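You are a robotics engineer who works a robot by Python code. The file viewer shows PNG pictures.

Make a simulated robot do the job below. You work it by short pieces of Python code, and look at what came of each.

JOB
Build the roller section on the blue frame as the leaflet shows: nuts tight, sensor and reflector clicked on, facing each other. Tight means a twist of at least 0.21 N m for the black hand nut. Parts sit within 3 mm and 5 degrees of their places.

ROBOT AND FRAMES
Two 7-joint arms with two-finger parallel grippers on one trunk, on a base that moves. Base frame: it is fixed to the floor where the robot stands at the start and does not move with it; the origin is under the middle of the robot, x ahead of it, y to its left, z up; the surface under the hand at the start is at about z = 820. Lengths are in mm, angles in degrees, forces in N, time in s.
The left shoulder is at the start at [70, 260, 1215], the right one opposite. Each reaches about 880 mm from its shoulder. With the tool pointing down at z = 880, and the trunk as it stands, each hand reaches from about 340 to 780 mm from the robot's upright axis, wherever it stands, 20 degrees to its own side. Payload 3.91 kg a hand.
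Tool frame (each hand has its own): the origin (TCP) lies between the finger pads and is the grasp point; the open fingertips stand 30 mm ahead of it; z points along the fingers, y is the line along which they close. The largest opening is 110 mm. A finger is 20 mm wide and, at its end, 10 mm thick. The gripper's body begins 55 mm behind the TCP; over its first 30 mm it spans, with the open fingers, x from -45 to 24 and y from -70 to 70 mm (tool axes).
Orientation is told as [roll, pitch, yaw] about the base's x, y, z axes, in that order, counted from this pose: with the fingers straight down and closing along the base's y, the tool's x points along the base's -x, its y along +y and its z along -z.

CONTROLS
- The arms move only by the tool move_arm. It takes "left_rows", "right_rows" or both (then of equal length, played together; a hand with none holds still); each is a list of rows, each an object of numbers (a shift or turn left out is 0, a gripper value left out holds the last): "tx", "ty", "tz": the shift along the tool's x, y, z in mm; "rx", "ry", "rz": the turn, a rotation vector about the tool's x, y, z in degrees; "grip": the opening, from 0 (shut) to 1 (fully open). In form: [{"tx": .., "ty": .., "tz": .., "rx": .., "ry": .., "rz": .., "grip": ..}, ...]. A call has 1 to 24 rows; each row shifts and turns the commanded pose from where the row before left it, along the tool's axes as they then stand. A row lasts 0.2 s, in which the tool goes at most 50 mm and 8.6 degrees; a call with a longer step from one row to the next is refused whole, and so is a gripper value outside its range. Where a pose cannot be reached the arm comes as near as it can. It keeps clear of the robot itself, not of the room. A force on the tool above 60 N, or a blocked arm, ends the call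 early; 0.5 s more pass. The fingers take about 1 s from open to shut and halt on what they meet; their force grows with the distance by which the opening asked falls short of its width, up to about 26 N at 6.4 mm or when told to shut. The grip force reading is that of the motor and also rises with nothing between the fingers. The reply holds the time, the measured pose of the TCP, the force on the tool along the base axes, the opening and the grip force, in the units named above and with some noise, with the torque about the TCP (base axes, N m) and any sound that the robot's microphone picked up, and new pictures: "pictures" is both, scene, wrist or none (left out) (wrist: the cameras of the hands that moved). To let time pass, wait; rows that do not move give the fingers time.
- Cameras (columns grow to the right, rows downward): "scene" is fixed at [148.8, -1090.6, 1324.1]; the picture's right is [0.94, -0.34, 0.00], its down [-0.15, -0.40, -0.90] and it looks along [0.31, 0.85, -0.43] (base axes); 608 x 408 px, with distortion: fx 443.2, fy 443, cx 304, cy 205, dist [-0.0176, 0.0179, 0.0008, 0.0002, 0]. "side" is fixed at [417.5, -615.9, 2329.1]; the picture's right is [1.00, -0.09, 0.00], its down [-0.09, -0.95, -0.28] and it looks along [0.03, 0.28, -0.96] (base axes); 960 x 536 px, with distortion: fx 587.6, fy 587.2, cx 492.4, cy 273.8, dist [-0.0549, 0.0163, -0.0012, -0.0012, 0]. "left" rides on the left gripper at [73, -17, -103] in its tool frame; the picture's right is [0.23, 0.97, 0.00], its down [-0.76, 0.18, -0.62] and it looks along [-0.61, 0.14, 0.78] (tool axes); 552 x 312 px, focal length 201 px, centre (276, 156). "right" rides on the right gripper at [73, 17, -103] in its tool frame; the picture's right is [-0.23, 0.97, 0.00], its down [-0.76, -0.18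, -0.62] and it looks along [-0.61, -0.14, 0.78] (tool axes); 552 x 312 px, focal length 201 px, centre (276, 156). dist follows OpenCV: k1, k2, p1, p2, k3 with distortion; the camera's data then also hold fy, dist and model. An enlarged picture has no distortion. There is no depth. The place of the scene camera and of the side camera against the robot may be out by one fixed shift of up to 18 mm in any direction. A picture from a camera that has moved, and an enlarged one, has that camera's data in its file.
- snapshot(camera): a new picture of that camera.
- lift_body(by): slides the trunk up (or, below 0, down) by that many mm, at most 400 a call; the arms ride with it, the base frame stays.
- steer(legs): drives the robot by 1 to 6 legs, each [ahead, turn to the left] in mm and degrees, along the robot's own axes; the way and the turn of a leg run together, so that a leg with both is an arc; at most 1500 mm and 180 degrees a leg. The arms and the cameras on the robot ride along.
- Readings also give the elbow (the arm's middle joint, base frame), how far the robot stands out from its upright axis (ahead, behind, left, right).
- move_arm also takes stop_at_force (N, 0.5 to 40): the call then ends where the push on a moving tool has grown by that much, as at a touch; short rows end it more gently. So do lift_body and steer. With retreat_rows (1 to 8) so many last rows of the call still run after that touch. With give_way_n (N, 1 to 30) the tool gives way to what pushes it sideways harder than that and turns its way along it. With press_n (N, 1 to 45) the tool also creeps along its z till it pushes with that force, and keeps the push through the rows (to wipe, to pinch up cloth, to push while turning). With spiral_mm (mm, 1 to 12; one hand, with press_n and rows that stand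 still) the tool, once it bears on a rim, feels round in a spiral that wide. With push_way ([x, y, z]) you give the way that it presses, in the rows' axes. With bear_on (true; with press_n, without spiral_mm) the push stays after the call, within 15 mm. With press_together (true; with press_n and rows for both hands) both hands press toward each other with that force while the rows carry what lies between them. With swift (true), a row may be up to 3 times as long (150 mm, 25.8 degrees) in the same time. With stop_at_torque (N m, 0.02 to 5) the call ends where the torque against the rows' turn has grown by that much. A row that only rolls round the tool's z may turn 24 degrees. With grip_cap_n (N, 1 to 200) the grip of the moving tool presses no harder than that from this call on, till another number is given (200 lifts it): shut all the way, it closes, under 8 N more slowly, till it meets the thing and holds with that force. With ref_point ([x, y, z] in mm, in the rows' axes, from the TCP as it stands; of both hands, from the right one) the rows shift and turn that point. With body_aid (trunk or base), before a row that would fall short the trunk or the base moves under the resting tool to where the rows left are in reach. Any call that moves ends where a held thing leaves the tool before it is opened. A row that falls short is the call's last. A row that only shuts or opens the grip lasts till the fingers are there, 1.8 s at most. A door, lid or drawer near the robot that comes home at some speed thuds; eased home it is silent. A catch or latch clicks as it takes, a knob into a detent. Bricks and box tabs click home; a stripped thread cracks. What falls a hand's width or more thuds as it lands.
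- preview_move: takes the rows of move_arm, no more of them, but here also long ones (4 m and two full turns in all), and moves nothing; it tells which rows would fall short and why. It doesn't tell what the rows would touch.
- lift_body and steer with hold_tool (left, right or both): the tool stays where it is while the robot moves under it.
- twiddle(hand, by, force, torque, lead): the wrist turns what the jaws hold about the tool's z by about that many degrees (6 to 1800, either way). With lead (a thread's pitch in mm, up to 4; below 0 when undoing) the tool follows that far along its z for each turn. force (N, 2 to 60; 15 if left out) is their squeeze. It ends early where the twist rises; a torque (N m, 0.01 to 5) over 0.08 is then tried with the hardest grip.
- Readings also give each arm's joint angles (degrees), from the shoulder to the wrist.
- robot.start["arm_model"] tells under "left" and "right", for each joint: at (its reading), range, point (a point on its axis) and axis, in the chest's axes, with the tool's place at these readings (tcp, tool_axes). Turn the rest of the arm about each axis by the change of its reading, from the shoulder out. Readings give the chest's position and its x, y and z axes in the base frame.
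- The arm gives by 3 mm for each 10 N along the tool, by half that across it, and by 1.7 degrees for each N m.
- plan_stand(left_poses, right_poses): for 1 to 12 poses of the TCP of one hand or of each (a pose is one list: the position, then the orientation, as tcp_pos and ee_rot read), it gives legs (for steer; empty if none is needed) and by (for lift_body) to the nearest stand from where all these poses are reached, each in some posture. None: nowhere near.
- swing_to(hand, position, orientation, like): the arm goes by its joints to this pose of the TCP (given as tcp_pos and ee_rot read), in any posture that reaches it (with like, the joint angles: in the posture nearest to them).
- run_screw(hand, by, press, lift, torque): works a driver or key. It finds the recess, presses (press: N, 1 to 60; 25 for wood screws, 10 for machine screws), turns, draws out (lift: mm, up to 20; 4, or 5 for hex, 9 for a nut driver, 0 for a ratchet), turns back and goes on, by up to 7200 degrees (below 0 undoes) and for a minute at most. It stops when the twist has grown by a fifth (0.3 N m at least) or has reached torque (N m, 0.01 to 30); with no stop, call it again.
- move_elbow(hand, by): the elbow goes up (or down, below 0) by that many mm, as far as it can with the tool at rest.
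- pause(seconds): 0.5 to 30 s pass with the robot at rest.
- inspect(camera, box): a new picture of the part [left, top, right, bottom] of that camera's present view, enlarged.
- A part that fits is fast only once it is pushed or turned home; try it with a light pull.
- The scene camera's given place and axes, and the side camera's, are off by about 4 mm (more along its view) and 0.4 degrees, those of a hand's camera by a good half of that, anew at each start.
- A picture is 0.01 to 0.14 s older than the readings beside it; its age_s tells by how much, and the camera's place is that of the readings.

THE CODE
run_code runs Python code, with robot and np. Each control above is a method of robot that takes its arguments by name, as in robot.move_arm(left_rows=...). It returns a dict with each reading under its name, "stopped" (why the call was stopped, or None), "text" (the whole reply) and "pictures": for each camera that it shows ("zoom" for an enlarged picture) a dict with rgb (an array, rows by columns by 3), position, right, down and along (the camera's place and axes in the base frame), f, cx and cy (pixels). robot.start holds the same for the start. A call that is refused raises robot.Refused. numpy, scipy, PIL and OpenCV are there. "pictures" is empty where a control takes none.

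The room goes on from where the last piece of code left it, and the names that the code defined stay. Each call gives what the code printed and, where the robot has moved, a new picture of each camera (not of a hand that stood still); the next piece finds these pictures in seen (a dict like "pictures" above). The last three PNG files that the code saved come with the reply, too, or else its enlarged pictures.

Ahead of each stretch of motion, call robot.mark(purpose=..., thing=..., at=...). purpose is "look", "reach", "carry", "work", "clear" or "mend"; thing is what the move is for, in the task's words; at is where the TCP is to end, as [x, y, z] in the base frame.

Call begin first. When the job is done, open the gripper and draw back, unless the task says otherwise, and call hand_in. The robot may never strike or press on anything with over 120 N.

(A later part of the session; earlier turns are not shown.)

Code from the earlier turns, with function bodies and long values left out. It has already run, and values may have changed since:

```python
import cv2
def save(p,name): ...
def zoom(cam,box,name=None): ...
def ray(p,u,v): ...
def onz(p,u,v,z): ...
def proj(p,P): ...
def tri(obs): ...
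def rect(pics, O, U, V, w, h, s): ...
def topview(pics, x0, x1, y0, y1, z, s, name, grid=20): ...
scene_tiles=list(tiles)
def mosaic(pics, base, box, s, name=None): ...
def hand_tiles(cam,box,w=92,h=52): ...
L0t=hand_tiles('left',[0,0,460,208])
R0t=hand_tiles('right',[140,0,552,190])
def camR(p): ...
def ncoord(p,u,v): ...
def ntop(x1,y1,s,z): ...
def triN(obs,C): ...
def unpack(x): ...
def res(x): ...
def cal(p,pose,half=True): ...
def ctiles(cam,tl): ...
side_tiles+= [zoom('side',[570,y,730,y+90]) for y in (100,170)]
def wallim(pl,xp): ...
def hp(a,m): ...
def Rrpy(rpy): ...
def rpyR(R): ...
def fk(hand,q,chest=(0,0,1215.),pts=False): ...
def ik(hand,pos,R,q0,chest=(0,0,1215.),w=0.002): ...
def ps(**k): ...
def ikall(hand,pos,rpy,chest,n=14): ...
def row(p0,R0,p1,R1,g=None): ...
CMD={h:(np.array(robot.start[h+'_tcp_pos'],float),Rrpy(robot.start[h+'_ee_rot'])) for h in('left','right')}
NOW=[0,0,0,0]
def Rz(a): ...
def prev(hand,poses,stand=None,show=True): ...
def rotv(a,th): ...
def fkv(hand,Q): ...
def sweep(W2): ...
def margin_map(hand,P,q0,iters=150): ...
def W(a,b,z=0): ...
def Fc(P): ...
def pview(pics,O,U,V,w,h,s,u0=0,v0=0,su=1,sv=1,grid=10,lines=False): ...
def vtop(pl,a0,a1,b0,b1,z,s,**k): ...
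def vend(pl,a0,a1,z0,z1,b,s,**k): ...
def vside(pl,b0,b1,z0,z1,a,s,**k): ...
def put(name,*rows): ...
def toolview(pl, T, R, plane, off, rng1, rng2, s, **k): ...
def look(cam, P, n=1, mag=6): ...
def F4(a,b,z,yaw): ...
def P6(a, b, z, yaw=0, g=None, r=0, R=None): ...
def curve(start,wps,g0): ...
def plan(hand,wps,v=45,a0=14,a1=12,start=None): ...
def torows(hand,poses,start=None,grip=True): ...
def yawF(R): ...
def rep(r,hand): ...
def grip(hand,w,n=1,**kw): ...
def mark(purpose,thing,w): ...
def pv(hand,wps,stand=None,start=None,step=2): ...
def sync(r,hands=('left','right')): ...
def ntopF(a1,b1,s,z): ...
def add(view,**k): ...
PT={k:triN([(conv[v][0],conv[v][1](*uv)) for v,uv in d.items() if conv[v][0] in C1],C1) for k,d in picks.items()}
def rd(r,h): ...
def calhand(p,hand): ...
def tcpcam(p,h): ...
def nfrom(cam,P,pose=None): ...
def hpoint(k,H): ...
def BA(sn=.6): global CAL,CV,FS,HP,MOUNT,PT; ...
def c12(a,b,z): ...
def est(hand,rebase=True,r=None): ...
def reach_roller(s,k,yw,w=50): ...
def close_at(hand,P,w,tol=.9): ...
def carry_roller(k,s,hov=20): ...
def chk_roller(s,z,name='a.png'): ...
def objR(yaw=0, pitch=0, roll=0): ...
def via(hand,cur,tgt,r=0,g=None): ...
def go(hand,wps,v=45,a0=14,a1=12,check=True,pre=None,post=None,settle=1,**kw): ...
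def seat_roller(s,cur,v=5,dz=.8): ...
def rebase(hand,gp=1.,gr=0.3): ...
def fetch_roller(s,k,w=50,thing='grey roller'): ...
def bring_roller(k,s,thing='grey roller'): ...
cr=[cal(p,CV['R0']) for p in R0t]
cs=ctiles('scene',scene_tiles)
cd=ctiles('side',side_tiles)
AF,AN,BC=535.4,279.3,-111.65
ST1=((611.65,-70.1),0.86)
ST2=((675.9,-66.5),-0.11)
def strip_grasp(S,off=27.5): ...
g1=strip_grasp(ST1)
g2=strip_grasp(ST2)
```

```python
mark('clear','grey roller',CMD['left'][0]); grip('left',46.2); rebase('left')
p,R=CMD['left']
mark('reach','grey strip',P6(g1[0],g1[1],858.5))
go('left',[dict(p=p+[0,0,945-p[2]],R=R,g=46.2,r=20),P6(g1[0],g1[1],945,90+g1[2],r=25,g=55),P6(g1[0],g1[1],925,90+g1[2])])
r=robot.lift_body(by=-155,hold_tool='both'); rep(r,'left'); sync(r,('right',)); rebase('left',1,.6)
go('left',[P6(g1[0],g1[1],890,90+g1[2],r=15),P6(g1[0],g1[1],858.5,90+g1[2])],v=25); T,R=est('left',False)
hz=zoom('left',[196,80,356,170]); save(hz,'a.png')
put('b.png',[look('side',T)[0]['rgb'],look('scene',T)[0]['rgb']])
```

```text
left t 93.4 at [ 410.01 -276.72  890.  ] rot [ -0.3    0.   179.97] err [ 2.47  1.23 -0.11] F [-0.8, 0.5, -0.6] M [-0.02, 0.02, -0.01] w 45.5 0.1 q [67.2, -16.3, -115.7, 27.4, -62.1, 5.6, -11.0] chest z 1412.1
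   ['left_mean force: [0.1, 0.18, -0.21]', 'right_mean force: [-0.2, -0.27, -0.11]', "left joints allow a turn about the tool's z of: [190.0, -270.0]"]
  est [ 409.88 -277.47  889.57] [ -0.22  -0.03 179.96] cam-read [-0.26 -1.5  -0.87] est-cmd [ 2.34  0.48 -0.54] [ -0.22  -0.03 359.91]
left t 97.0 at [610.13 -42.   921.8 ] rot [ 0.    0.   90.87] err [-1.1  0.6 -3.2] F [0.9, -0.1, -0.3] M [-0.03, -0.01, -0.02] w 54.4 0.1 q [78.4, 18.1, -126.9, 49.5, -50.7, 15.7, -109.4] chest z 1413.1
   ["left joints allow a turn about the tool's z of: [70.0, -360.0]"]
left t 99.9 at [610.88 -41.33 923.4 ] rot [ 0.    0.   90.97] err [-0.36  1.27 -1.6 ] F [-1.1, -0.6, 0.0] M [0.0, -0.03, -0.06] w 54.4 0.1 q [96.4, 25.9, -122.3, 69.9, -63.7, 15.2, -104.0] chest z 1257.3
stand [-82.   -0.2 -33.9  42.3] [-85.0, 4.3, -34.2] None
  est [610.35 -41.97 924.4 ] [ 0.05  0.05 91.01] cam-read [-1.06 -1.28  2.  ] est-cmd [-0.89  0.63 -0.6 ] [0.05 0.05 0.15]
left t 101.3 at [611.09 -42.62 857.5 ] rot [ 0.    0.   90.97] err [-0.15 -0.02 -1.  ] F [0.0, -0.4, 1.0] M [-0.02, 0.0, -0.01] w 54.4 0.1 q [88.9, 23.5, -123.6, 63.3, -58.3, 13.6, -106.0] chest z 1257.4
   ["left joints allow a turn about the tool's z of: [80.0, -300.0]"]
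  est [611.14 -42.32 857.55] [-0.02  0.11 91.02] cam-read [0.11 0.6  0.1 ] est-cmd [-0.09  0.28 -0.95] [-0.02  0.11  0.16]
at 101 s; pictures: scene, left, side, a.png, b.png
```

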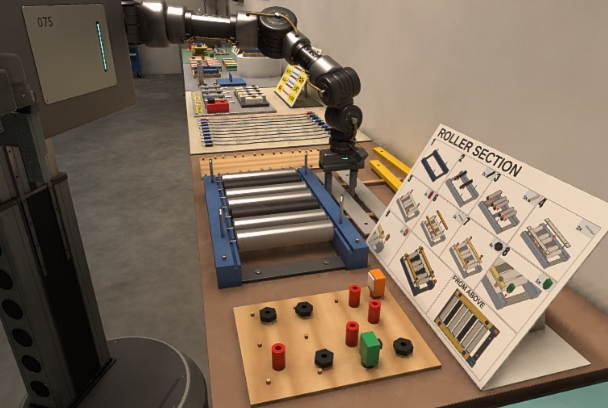

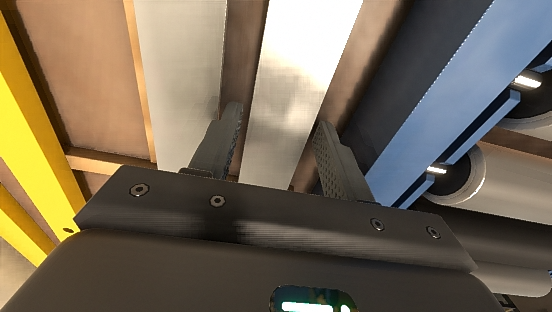

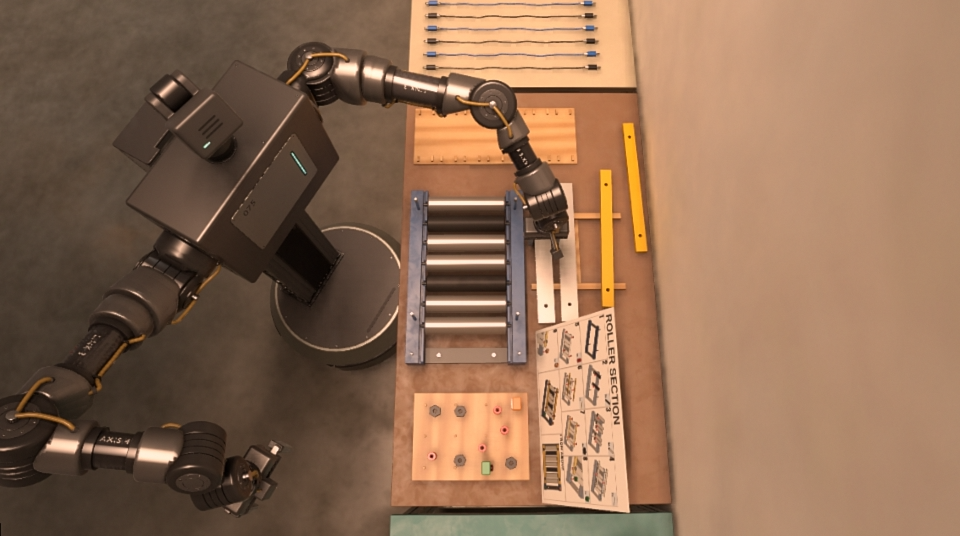

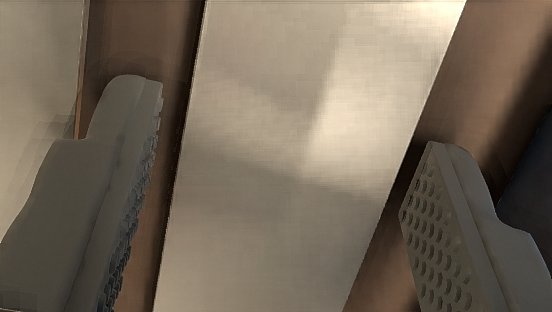

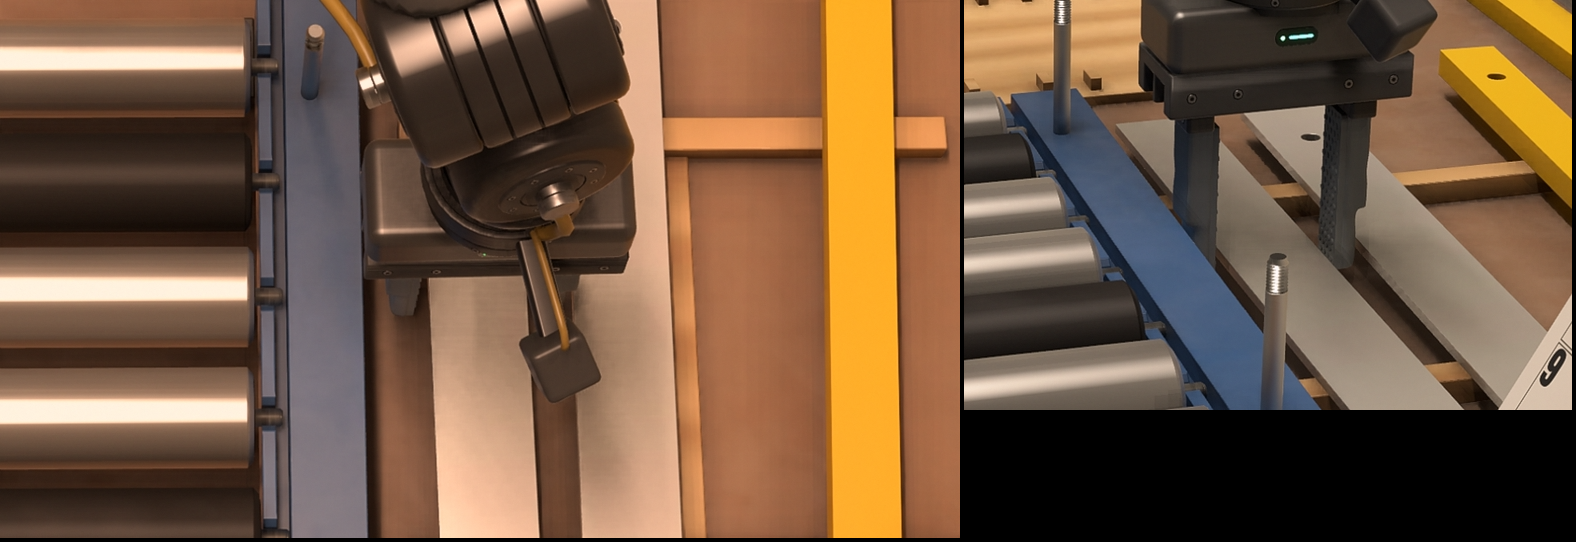

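```python
r=grip('left',0); rebase('left'); T=Fc(CMD['left'][0])
cur=((ST1[0][0],ST1[0][1],837.),objR(ST1[1]))
cur=((T[0]+.41,ST1[0][1],837.),objR(yawF(CMD['left'][1])[2]-90))
mark('carry','grey strip',P6(AN,-84,908))
wps=[via('left',cur,((cur[0][0],cur[0][1],964),cur[1]),r=45),via('left',cur,((AN,BC,964),objR()),r=14),via('left',cur,((AN,BC,949),objR()))]
r=go('left',wps); T,R=est('left',False)
def chk_bar(A,z,name='a.png',half=26,s=7):
    bl,br=38.75,-262.05
    pl=look('side',[W(A,bl,z),W(A,br,z)]); ps_=look('scene',[W(A,bl,z),W(A,br,z)])
    def cross(im): 
        h,w=im.shape[:2]; cv2.line(im,(w//2,0),(w//2,h),(0,255,0),1); cv2.line(im,(0,h//2),(w,h//2),(0,255,0),1); return im
    put(name,[cross(vtop(pl,A-half,A+half,b-52,b+52,z,s,grid=5)) for b in(bl,br)],[cross(vend(ps_,A-52,A+52,z-32,z+32,b,s,grid=5)) for b in(bl,br)])
chk_bar(AN,949)
```

```text
left t 102.4 at [610.58 -42.56 857.3 ] rot [ 0.    0.   90.97] err [-0.65  0.04 -1.2 ] F [0.3, 0.3, -0.7] M [-0.05, 0.0, -0.06] w 43.8 25.5 q [88.9, 23.6, -123.6, 63.4, -58.4, 13.6, -106.0] chest z 1257.4
   ['left_mean force: [0.0, 0.15, 0.32]', 'right_mean force: [0.12, -0.23, 0.0]', "left joints allow a turn about the tool's z of: [80.0, -300.0]"]
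  est [610.66 -42.26 857.36] [-0.01  0.11 91.01] cam-read [0.16 0.6  0.11] est-cmd [-0.57  0.34 -1.14] [-0.01  0.11  0.15]
left t 105.9 at [282.02 -83.78 969.2 ] rot [-0.2   0.   89.87] err [ 2.69  0.03 -0.16] F [-0.3, 0.9, -1.7] M [0.07, -0.04, -0.03] w 43.8 25.5 q [102.3, 11.6, -111.6, 133.3, -68.0, -3.9, -32.6] chest z 1257.1
   ["left joints allow a turn about the tool's z of: [140.0, -200.0]"]
  est [281.12 -83.93 969.83] [-0.09  0.02 89.88] cam-read [-1.79 -0.29  1.26] est-cmd [ 1.79 -0.12  0.48] [-0.09 -0.02 -0.12]
at 106 s; pictures: scene, left, side, a.png
```

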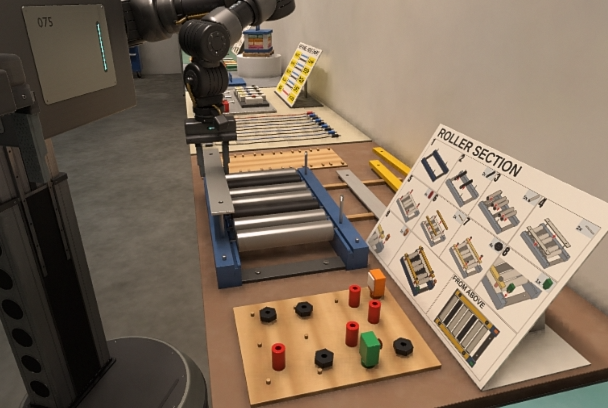

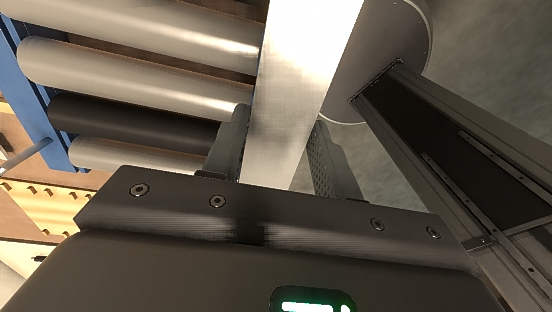

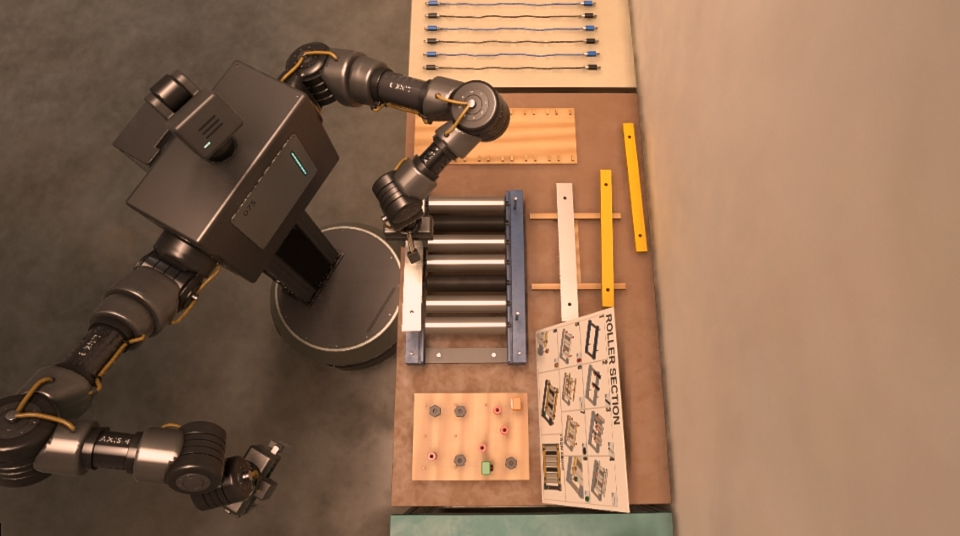

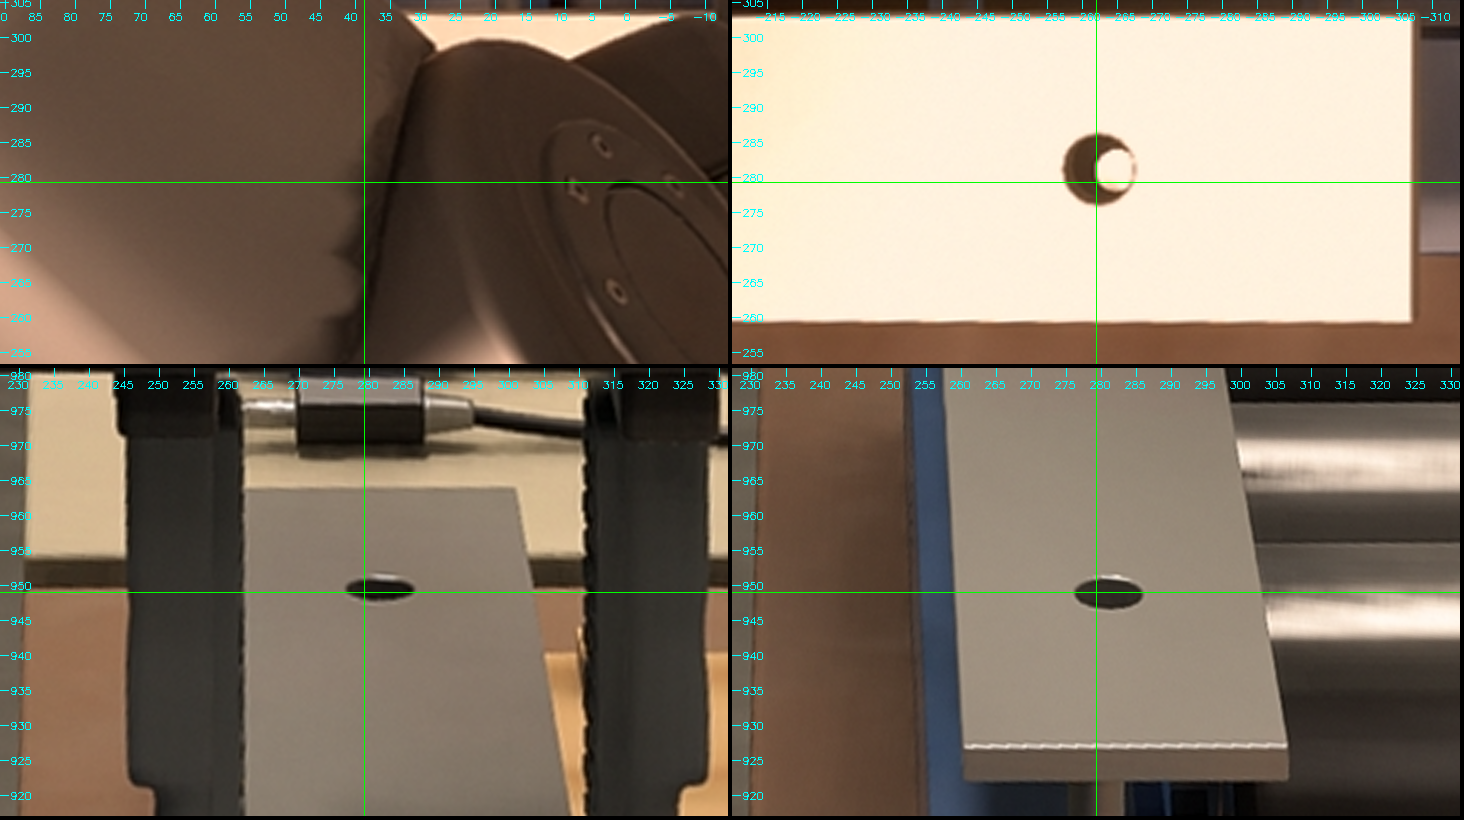

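```python
cur=((281.35,-111.95,949.4),objR(-.1,0,.13))
wps=[via('left',cur,((AN,BC,945),objR()),r=2),via('left',cur,((AN,BC,887.5),objR()))]
r=go('left',wps,v=5,a0=4,a1=5,stop_at_force=8); T,R=est('left',False)
chk_bar(AN,887.5)
```

```text
left t 107.8 at [277.83 -84.05 949.3 ] rot [-0.3   0.   89.97] err [ 0.59 -0.58 41.91] F [3.3, -0.6, -2.3] M [0.06, -0.08, 0.04] w 43.8 25.8 q [99.3, 10.6, -112.9, 132.2, -68.2, -7.1, -32.7] chest z 1257.0
STOPPED stopped in row 7 (left hand): the force on the tool changed by as much as was asked; the commanded pose now lies on the row's line, as far along as the tool got
   ["left joints allow a turn about the tool's z of: [140.0, -200.0]", "stopped in row 7 (left hand): the force on the tool changed by as much as was asked; the commanded pose now lies on the row's line, as far along as the tool got"]
  est [277.93 -84.06 948.97] [-0.21  0.01 89.95] cam-read [ 0.21 -0.03 -0.67] est-cmd [ 0.11 -0.02 -0.33] [ 0.09  0.01 -0.02]
at 108 s; pictures: scene, left, side, a.png
```

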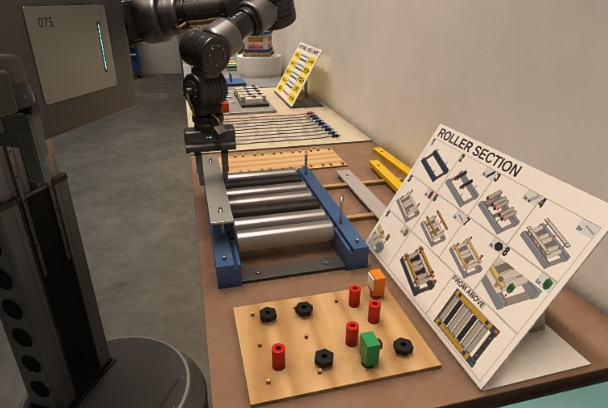

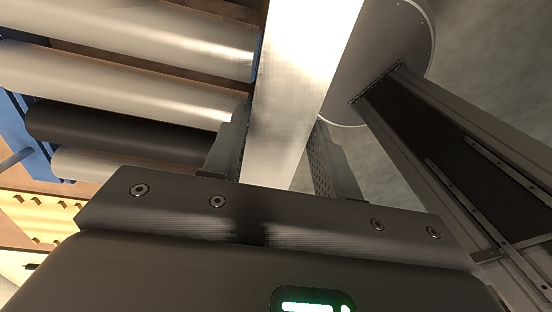

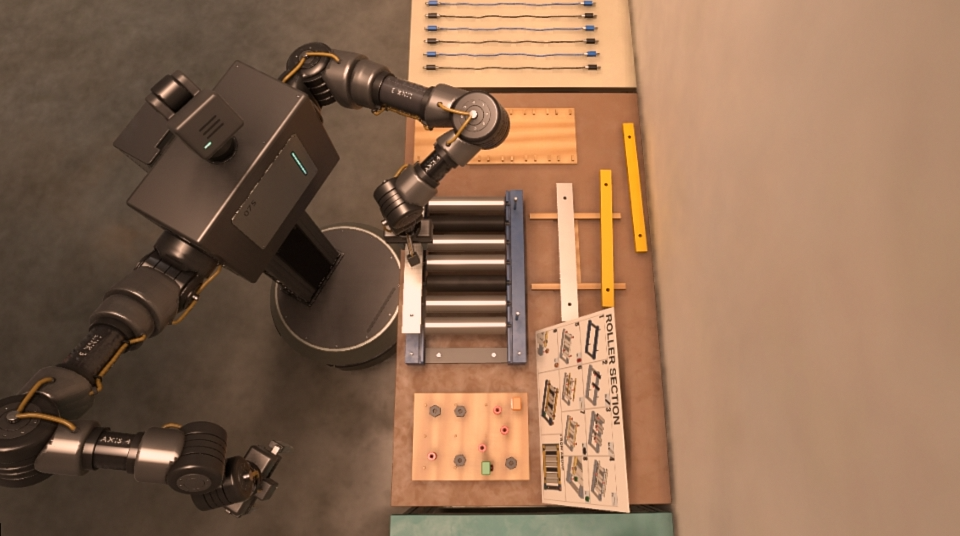

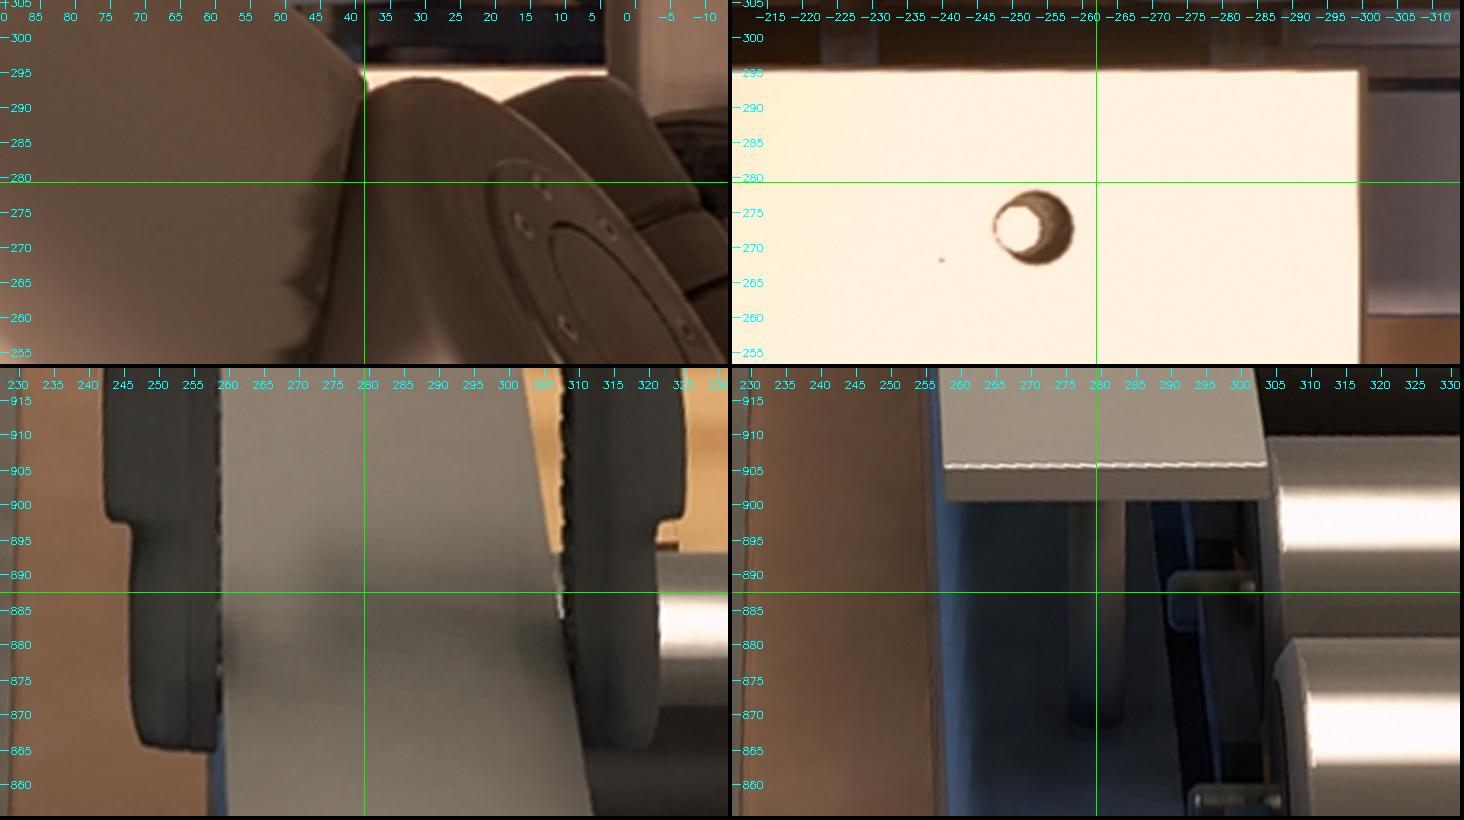

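```python
chk_bar(AN,928.7)
```

```text
at 108 s; pictures: a.png
```

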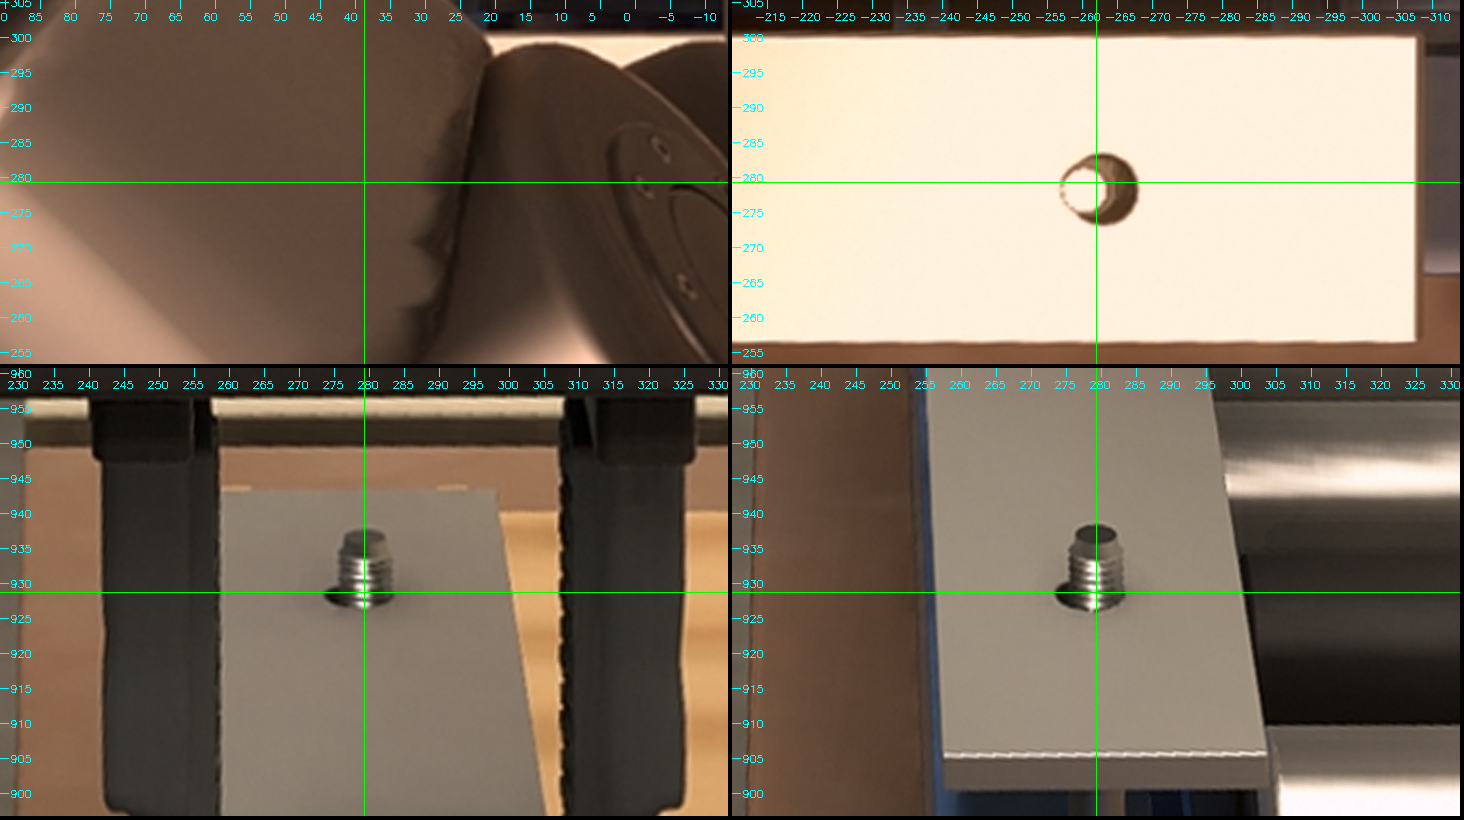

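```python
p,R=CMD['left']
wps=[dict(p=p+W(1.4,.6,-4),R=R,g=None,r=2),dict(p=p+W(1.7,.6,-41.3),R=R,g=None,r=0)]
r=go('left',wps,v=5,a0=4,a1=5,stop_at_force=10); T,R=est('left',False)
chk_bar(AN,T[2]-20.4)
```

```text
left t 108.9 at [277.93 -84.14 949.4 ] rot [-0.2   0.   89.97] err [-1.59 -0.69 41.4 ] F [-0.3, -0.5, -2.2] M [0.07, -0.03, 0.03] w 43.8 25.8 q [99.2, 10.8, -112.8, 132.1, -68.2, -7.0, -33.0] chest z 1256.9
STOPPED stopped in row 3 (left hand): the force on the tool changed by as much as was asked; the commanded pose now lies on the row's line, as far along as the tool got
   ["left joints allow a turn about the tool's z of: [140.0, -200.0]", "stopped in row 3 (left hand): the force on the tool changed by as much as was asked; the commanded pose now lies on the row's line, as far along as the tool got"]
  est [278.14 -84.02 949.34] [-0.1   0.01 89.92] cam-read [ 0.42  0.23 -0.12] est-cmd [ 0.21  0.11 -0.06] [ 0.1   0.01 -0.05]
at 109 s; pictures: scene, side, a.png
```

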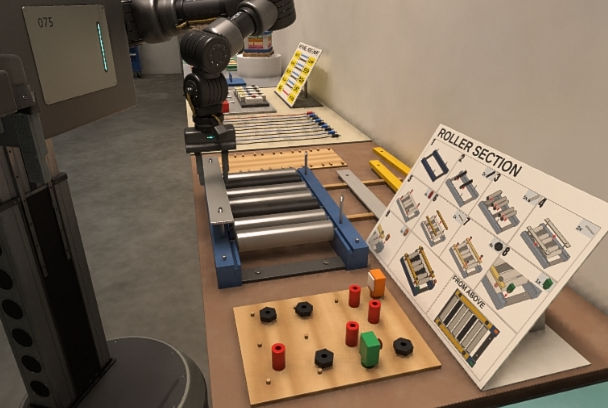

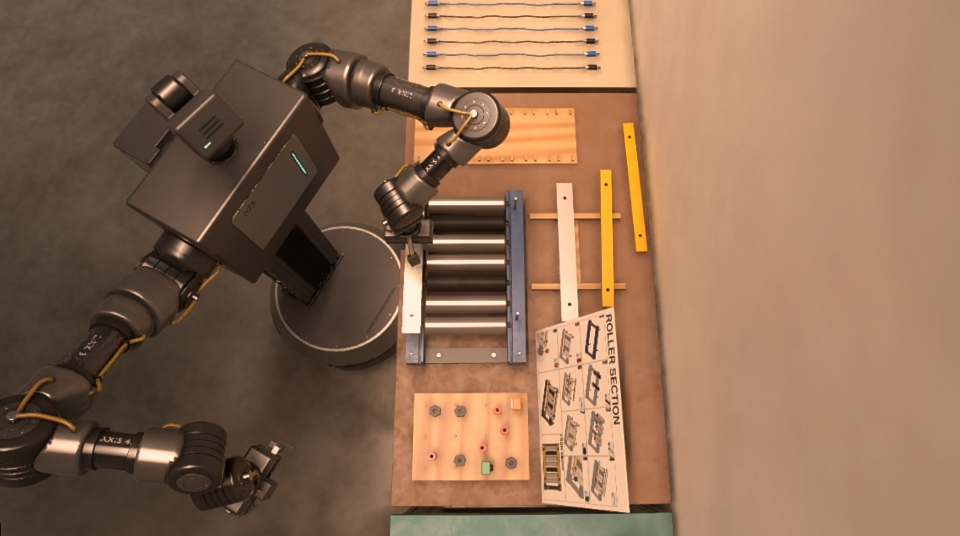

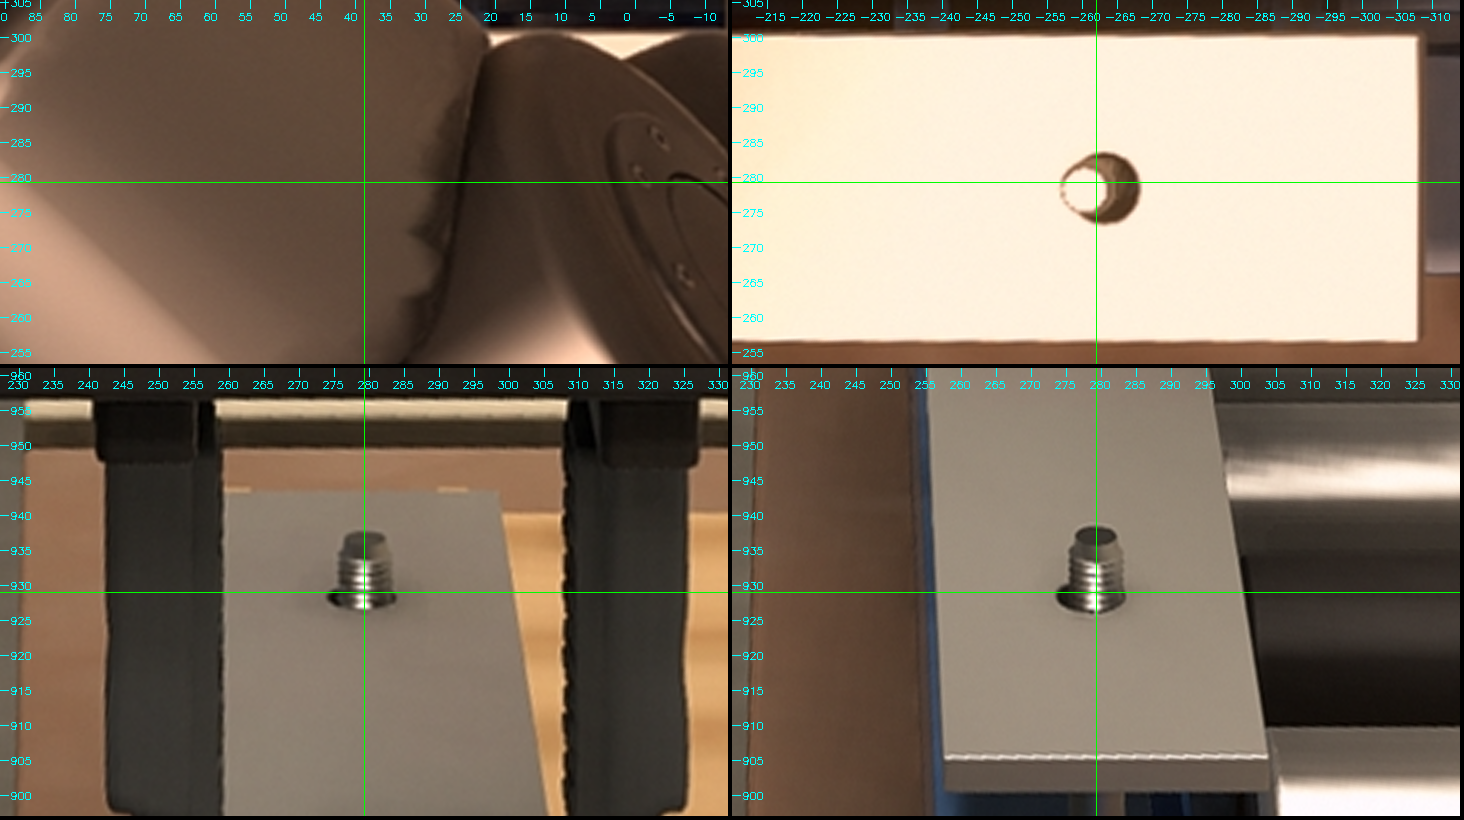

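```python
p,R=CMD['left']
mark('mend','grey strip',p+W(1,1,.5))
r=go('left',[dict(p=p+W(.9,1.1,.6),R=R,g=None,r=0)],v=5,a0=4,a1=5,settle=2); T,R=est('left',False)
chk_bar(AN,929.2)
```

```text
left t 109.5 at [277.9  -82.54 949.5 ] rot [-0.2   0.   89.97] err [-0.94  0.5  -0.5 ] F [-0.7, 0.5, -2.4] M [0.08, 0.0, 0.02] w 43.8 26.3 q [99.2, 11.0, -112.9, 132.4, -68.3, -7.2, -32.8] chest z 1257.0
   ['left_mean force: [0.47, -0.45, -2.96]', 'right_mean force: [0.07, -0.01, 0.19]', "left joints allow a turn about the tool's z of: [140.0, -200.0]"]
  est [277.51 -82.66 949.61] [-0.11  0.02 89.95] cam-read [-0.77 -0.25  0.23] est-cmd [-1.32  0.38 -0.39] [ 0.09  0.02 -0.02]
at 110 s; pictures: scene, side, a.png
```

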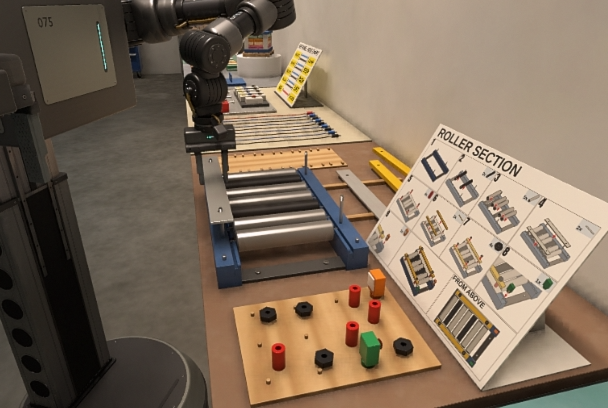

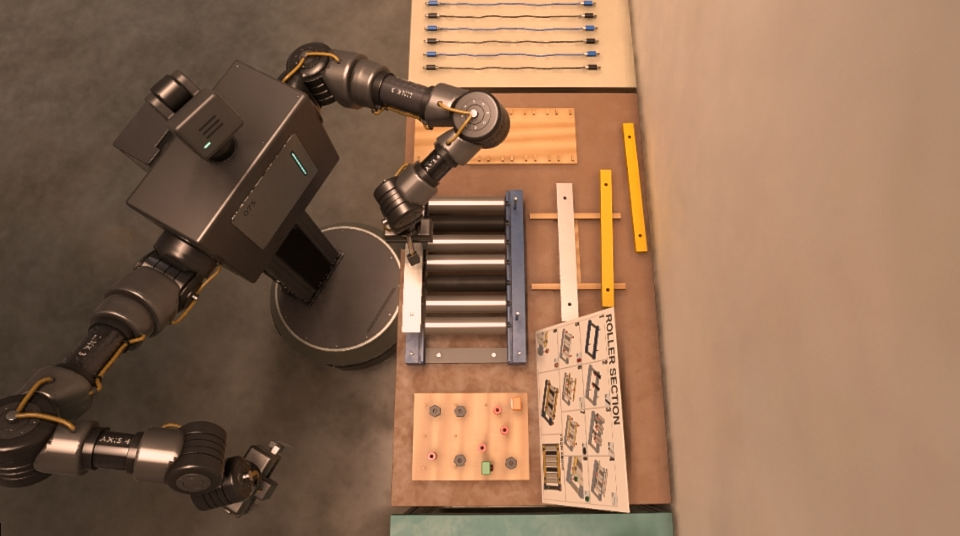

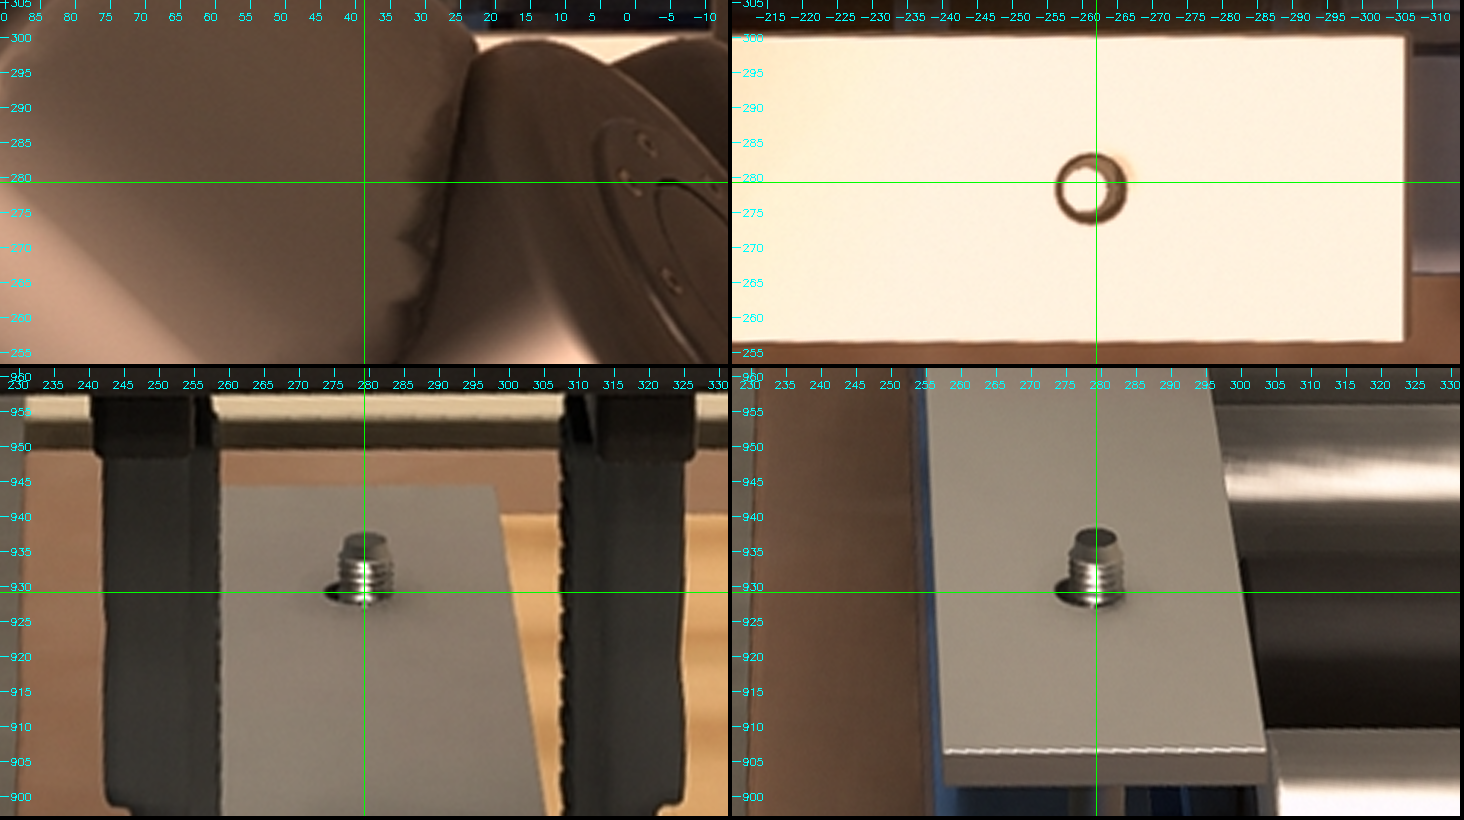

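```python
p,R=CMD['left']; mark('carry','grey strip',P6(AN,-84,908))
d=W(1.3,-.5,0); rows=[row(p,R,p+d,R),dict(tx=0.)]+[row(p,R,p+[0,0,-s],R) for s in(2,3,4,5,5,5,5,5,4,2.5,1)]+[dict(tx=0.)]
r=robot.move_arm(left_rows=rows,stop_at_force=10); CMD['left']=(p+d+[0,0,-41.5],R); rep(r,'left')
if r['stopped']: CMD['left']=rd(r,'left')
T,R=est('left',False); chk_bar(AN,T[2]-20.4)
```

```text
left t 112.6 at [281.07 -82.16 908.2 ] rot [-0.2   0.   89.87] err [ 0.94  1.38 -0.3 ] F [-1.5, 0.7, -1.9] M [0.07, 0.01, 0.08] w 43.8 25.6 q [93.5, 10.7, -115.7, 128.4, -67.9, -12.5, -36.7] chest z 1257.0
   ["left joints allow a turn about the tool's z of: [130.0, -210.0]"]
  est [280.57 -83.14 908.57] [-0.07 -0.01 89.91] cam-read [-1.01 -1.95  0.74] est-cmd [0.44 0.4  0.07] [ 0.13 -0.01 -0.06]
at 113 s; pictures: scene, left, side, a.png
```

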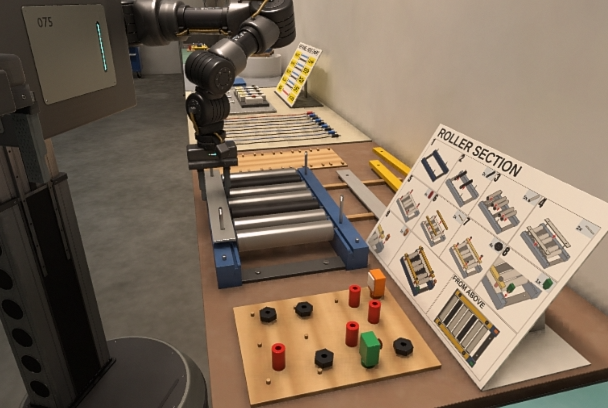

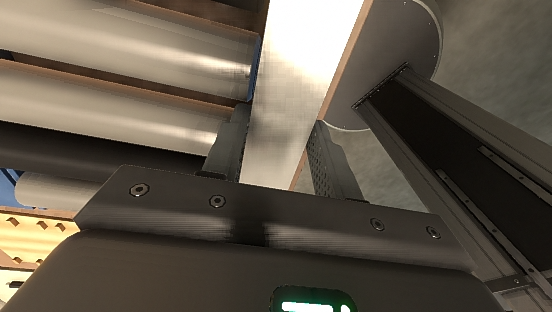

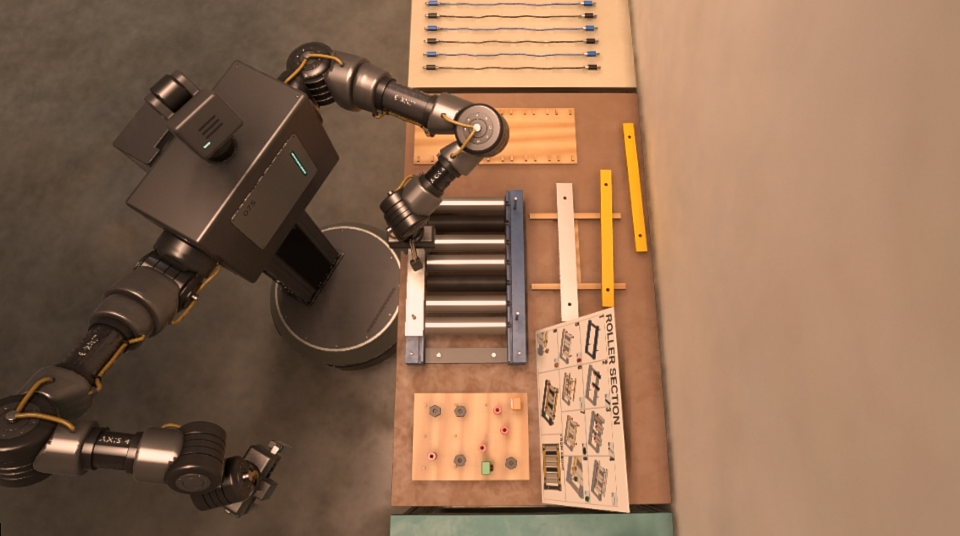

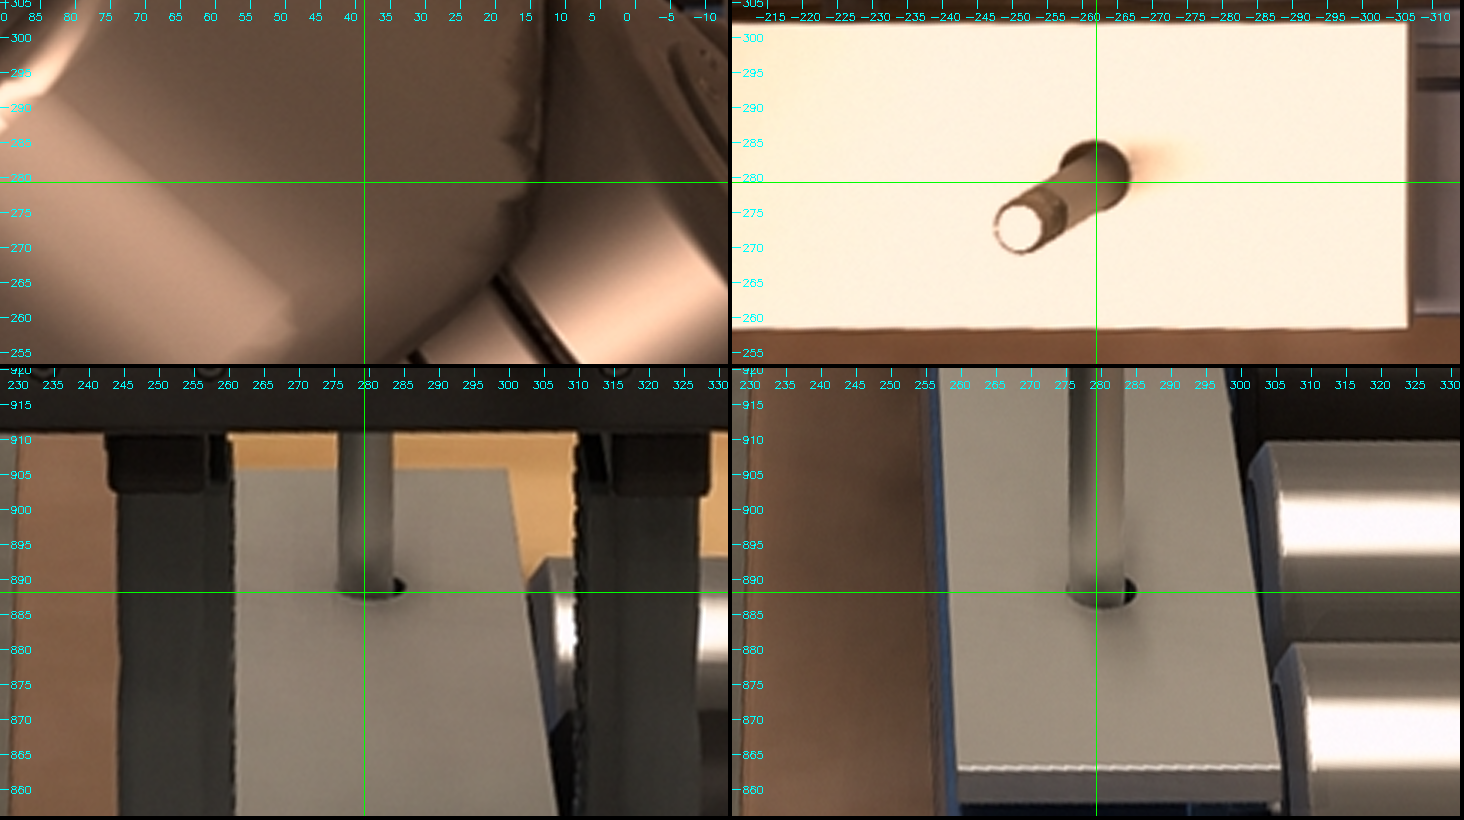

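```python
mark('clear','grey strip',CMD['left'][0]); grip('left',54); rebase('left')
p,R=CMD['left']; mark('reach','grey strip',P6(g2[0],g2[1],859.5))
go('left',[dict(p=p+[0,0,942-p[2]],R=R,g=54,r=18),P6(g2[0]+1,g2[1],942,90+g2[2],r=35),P6(g2[0]+1,g2[1],860,90+g2[2])]); T,R=est('left',False)
chk_bar(AN,874.5,s=6)
```

```text
left t 113.1 at [280.92 -81.57 908.9 ] rot [-0.2  -0.1  89.87] err [0.79 1.97 0.4 ] F [0.0, -0.1, -0.4] M [0.01, -0.05, -0.01] w 53.6 0.0 q [93.5, 10.8, -115.7, 128.4, -67.9, -12.5, -36.8] chest z 1257.1
   ['left_mean force: [-0.68, -0.19, -0.93]', 'right_mean force: [0.17, -0.03, 0.06]', "left joints allow a turn about the tool's z of: [130.0, -210.0]"]
  est [280.78 -81.87 908.85] [-0.1  -0.05 89.91] cam-read [-0.29 -0.61 -0.09] est-cmd [0.64 1.66 0.35] [ 0.1  -0.05 -0.06]
left t 116.7 at [675.69 -38.61 859.6 ] rot [-0.1  -0.1  89.87] err [-1.27  0.39 -0.4 ] F [0.3, 0.0, 0.2] M [0.0, 0.0, 0.01] w 53.6 0.0 q [84.9, 13.1, -134.1, 32.5, -57.1, 33.3, -119.6] chest z 1257.1
   ["left joints allow a turn about the tool's z of: [60.0, -300.0]"]
  est [675.95 -39.36 859.47] [-0.05 -0.07 89.93] cam-read [ 0.53 -1.5  -0.26] est-cmd [-1.   -0.36 -0.53] [-0.05 -0.07  0.04]
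at 117 s; pictures: scene, left, side, a.png
```

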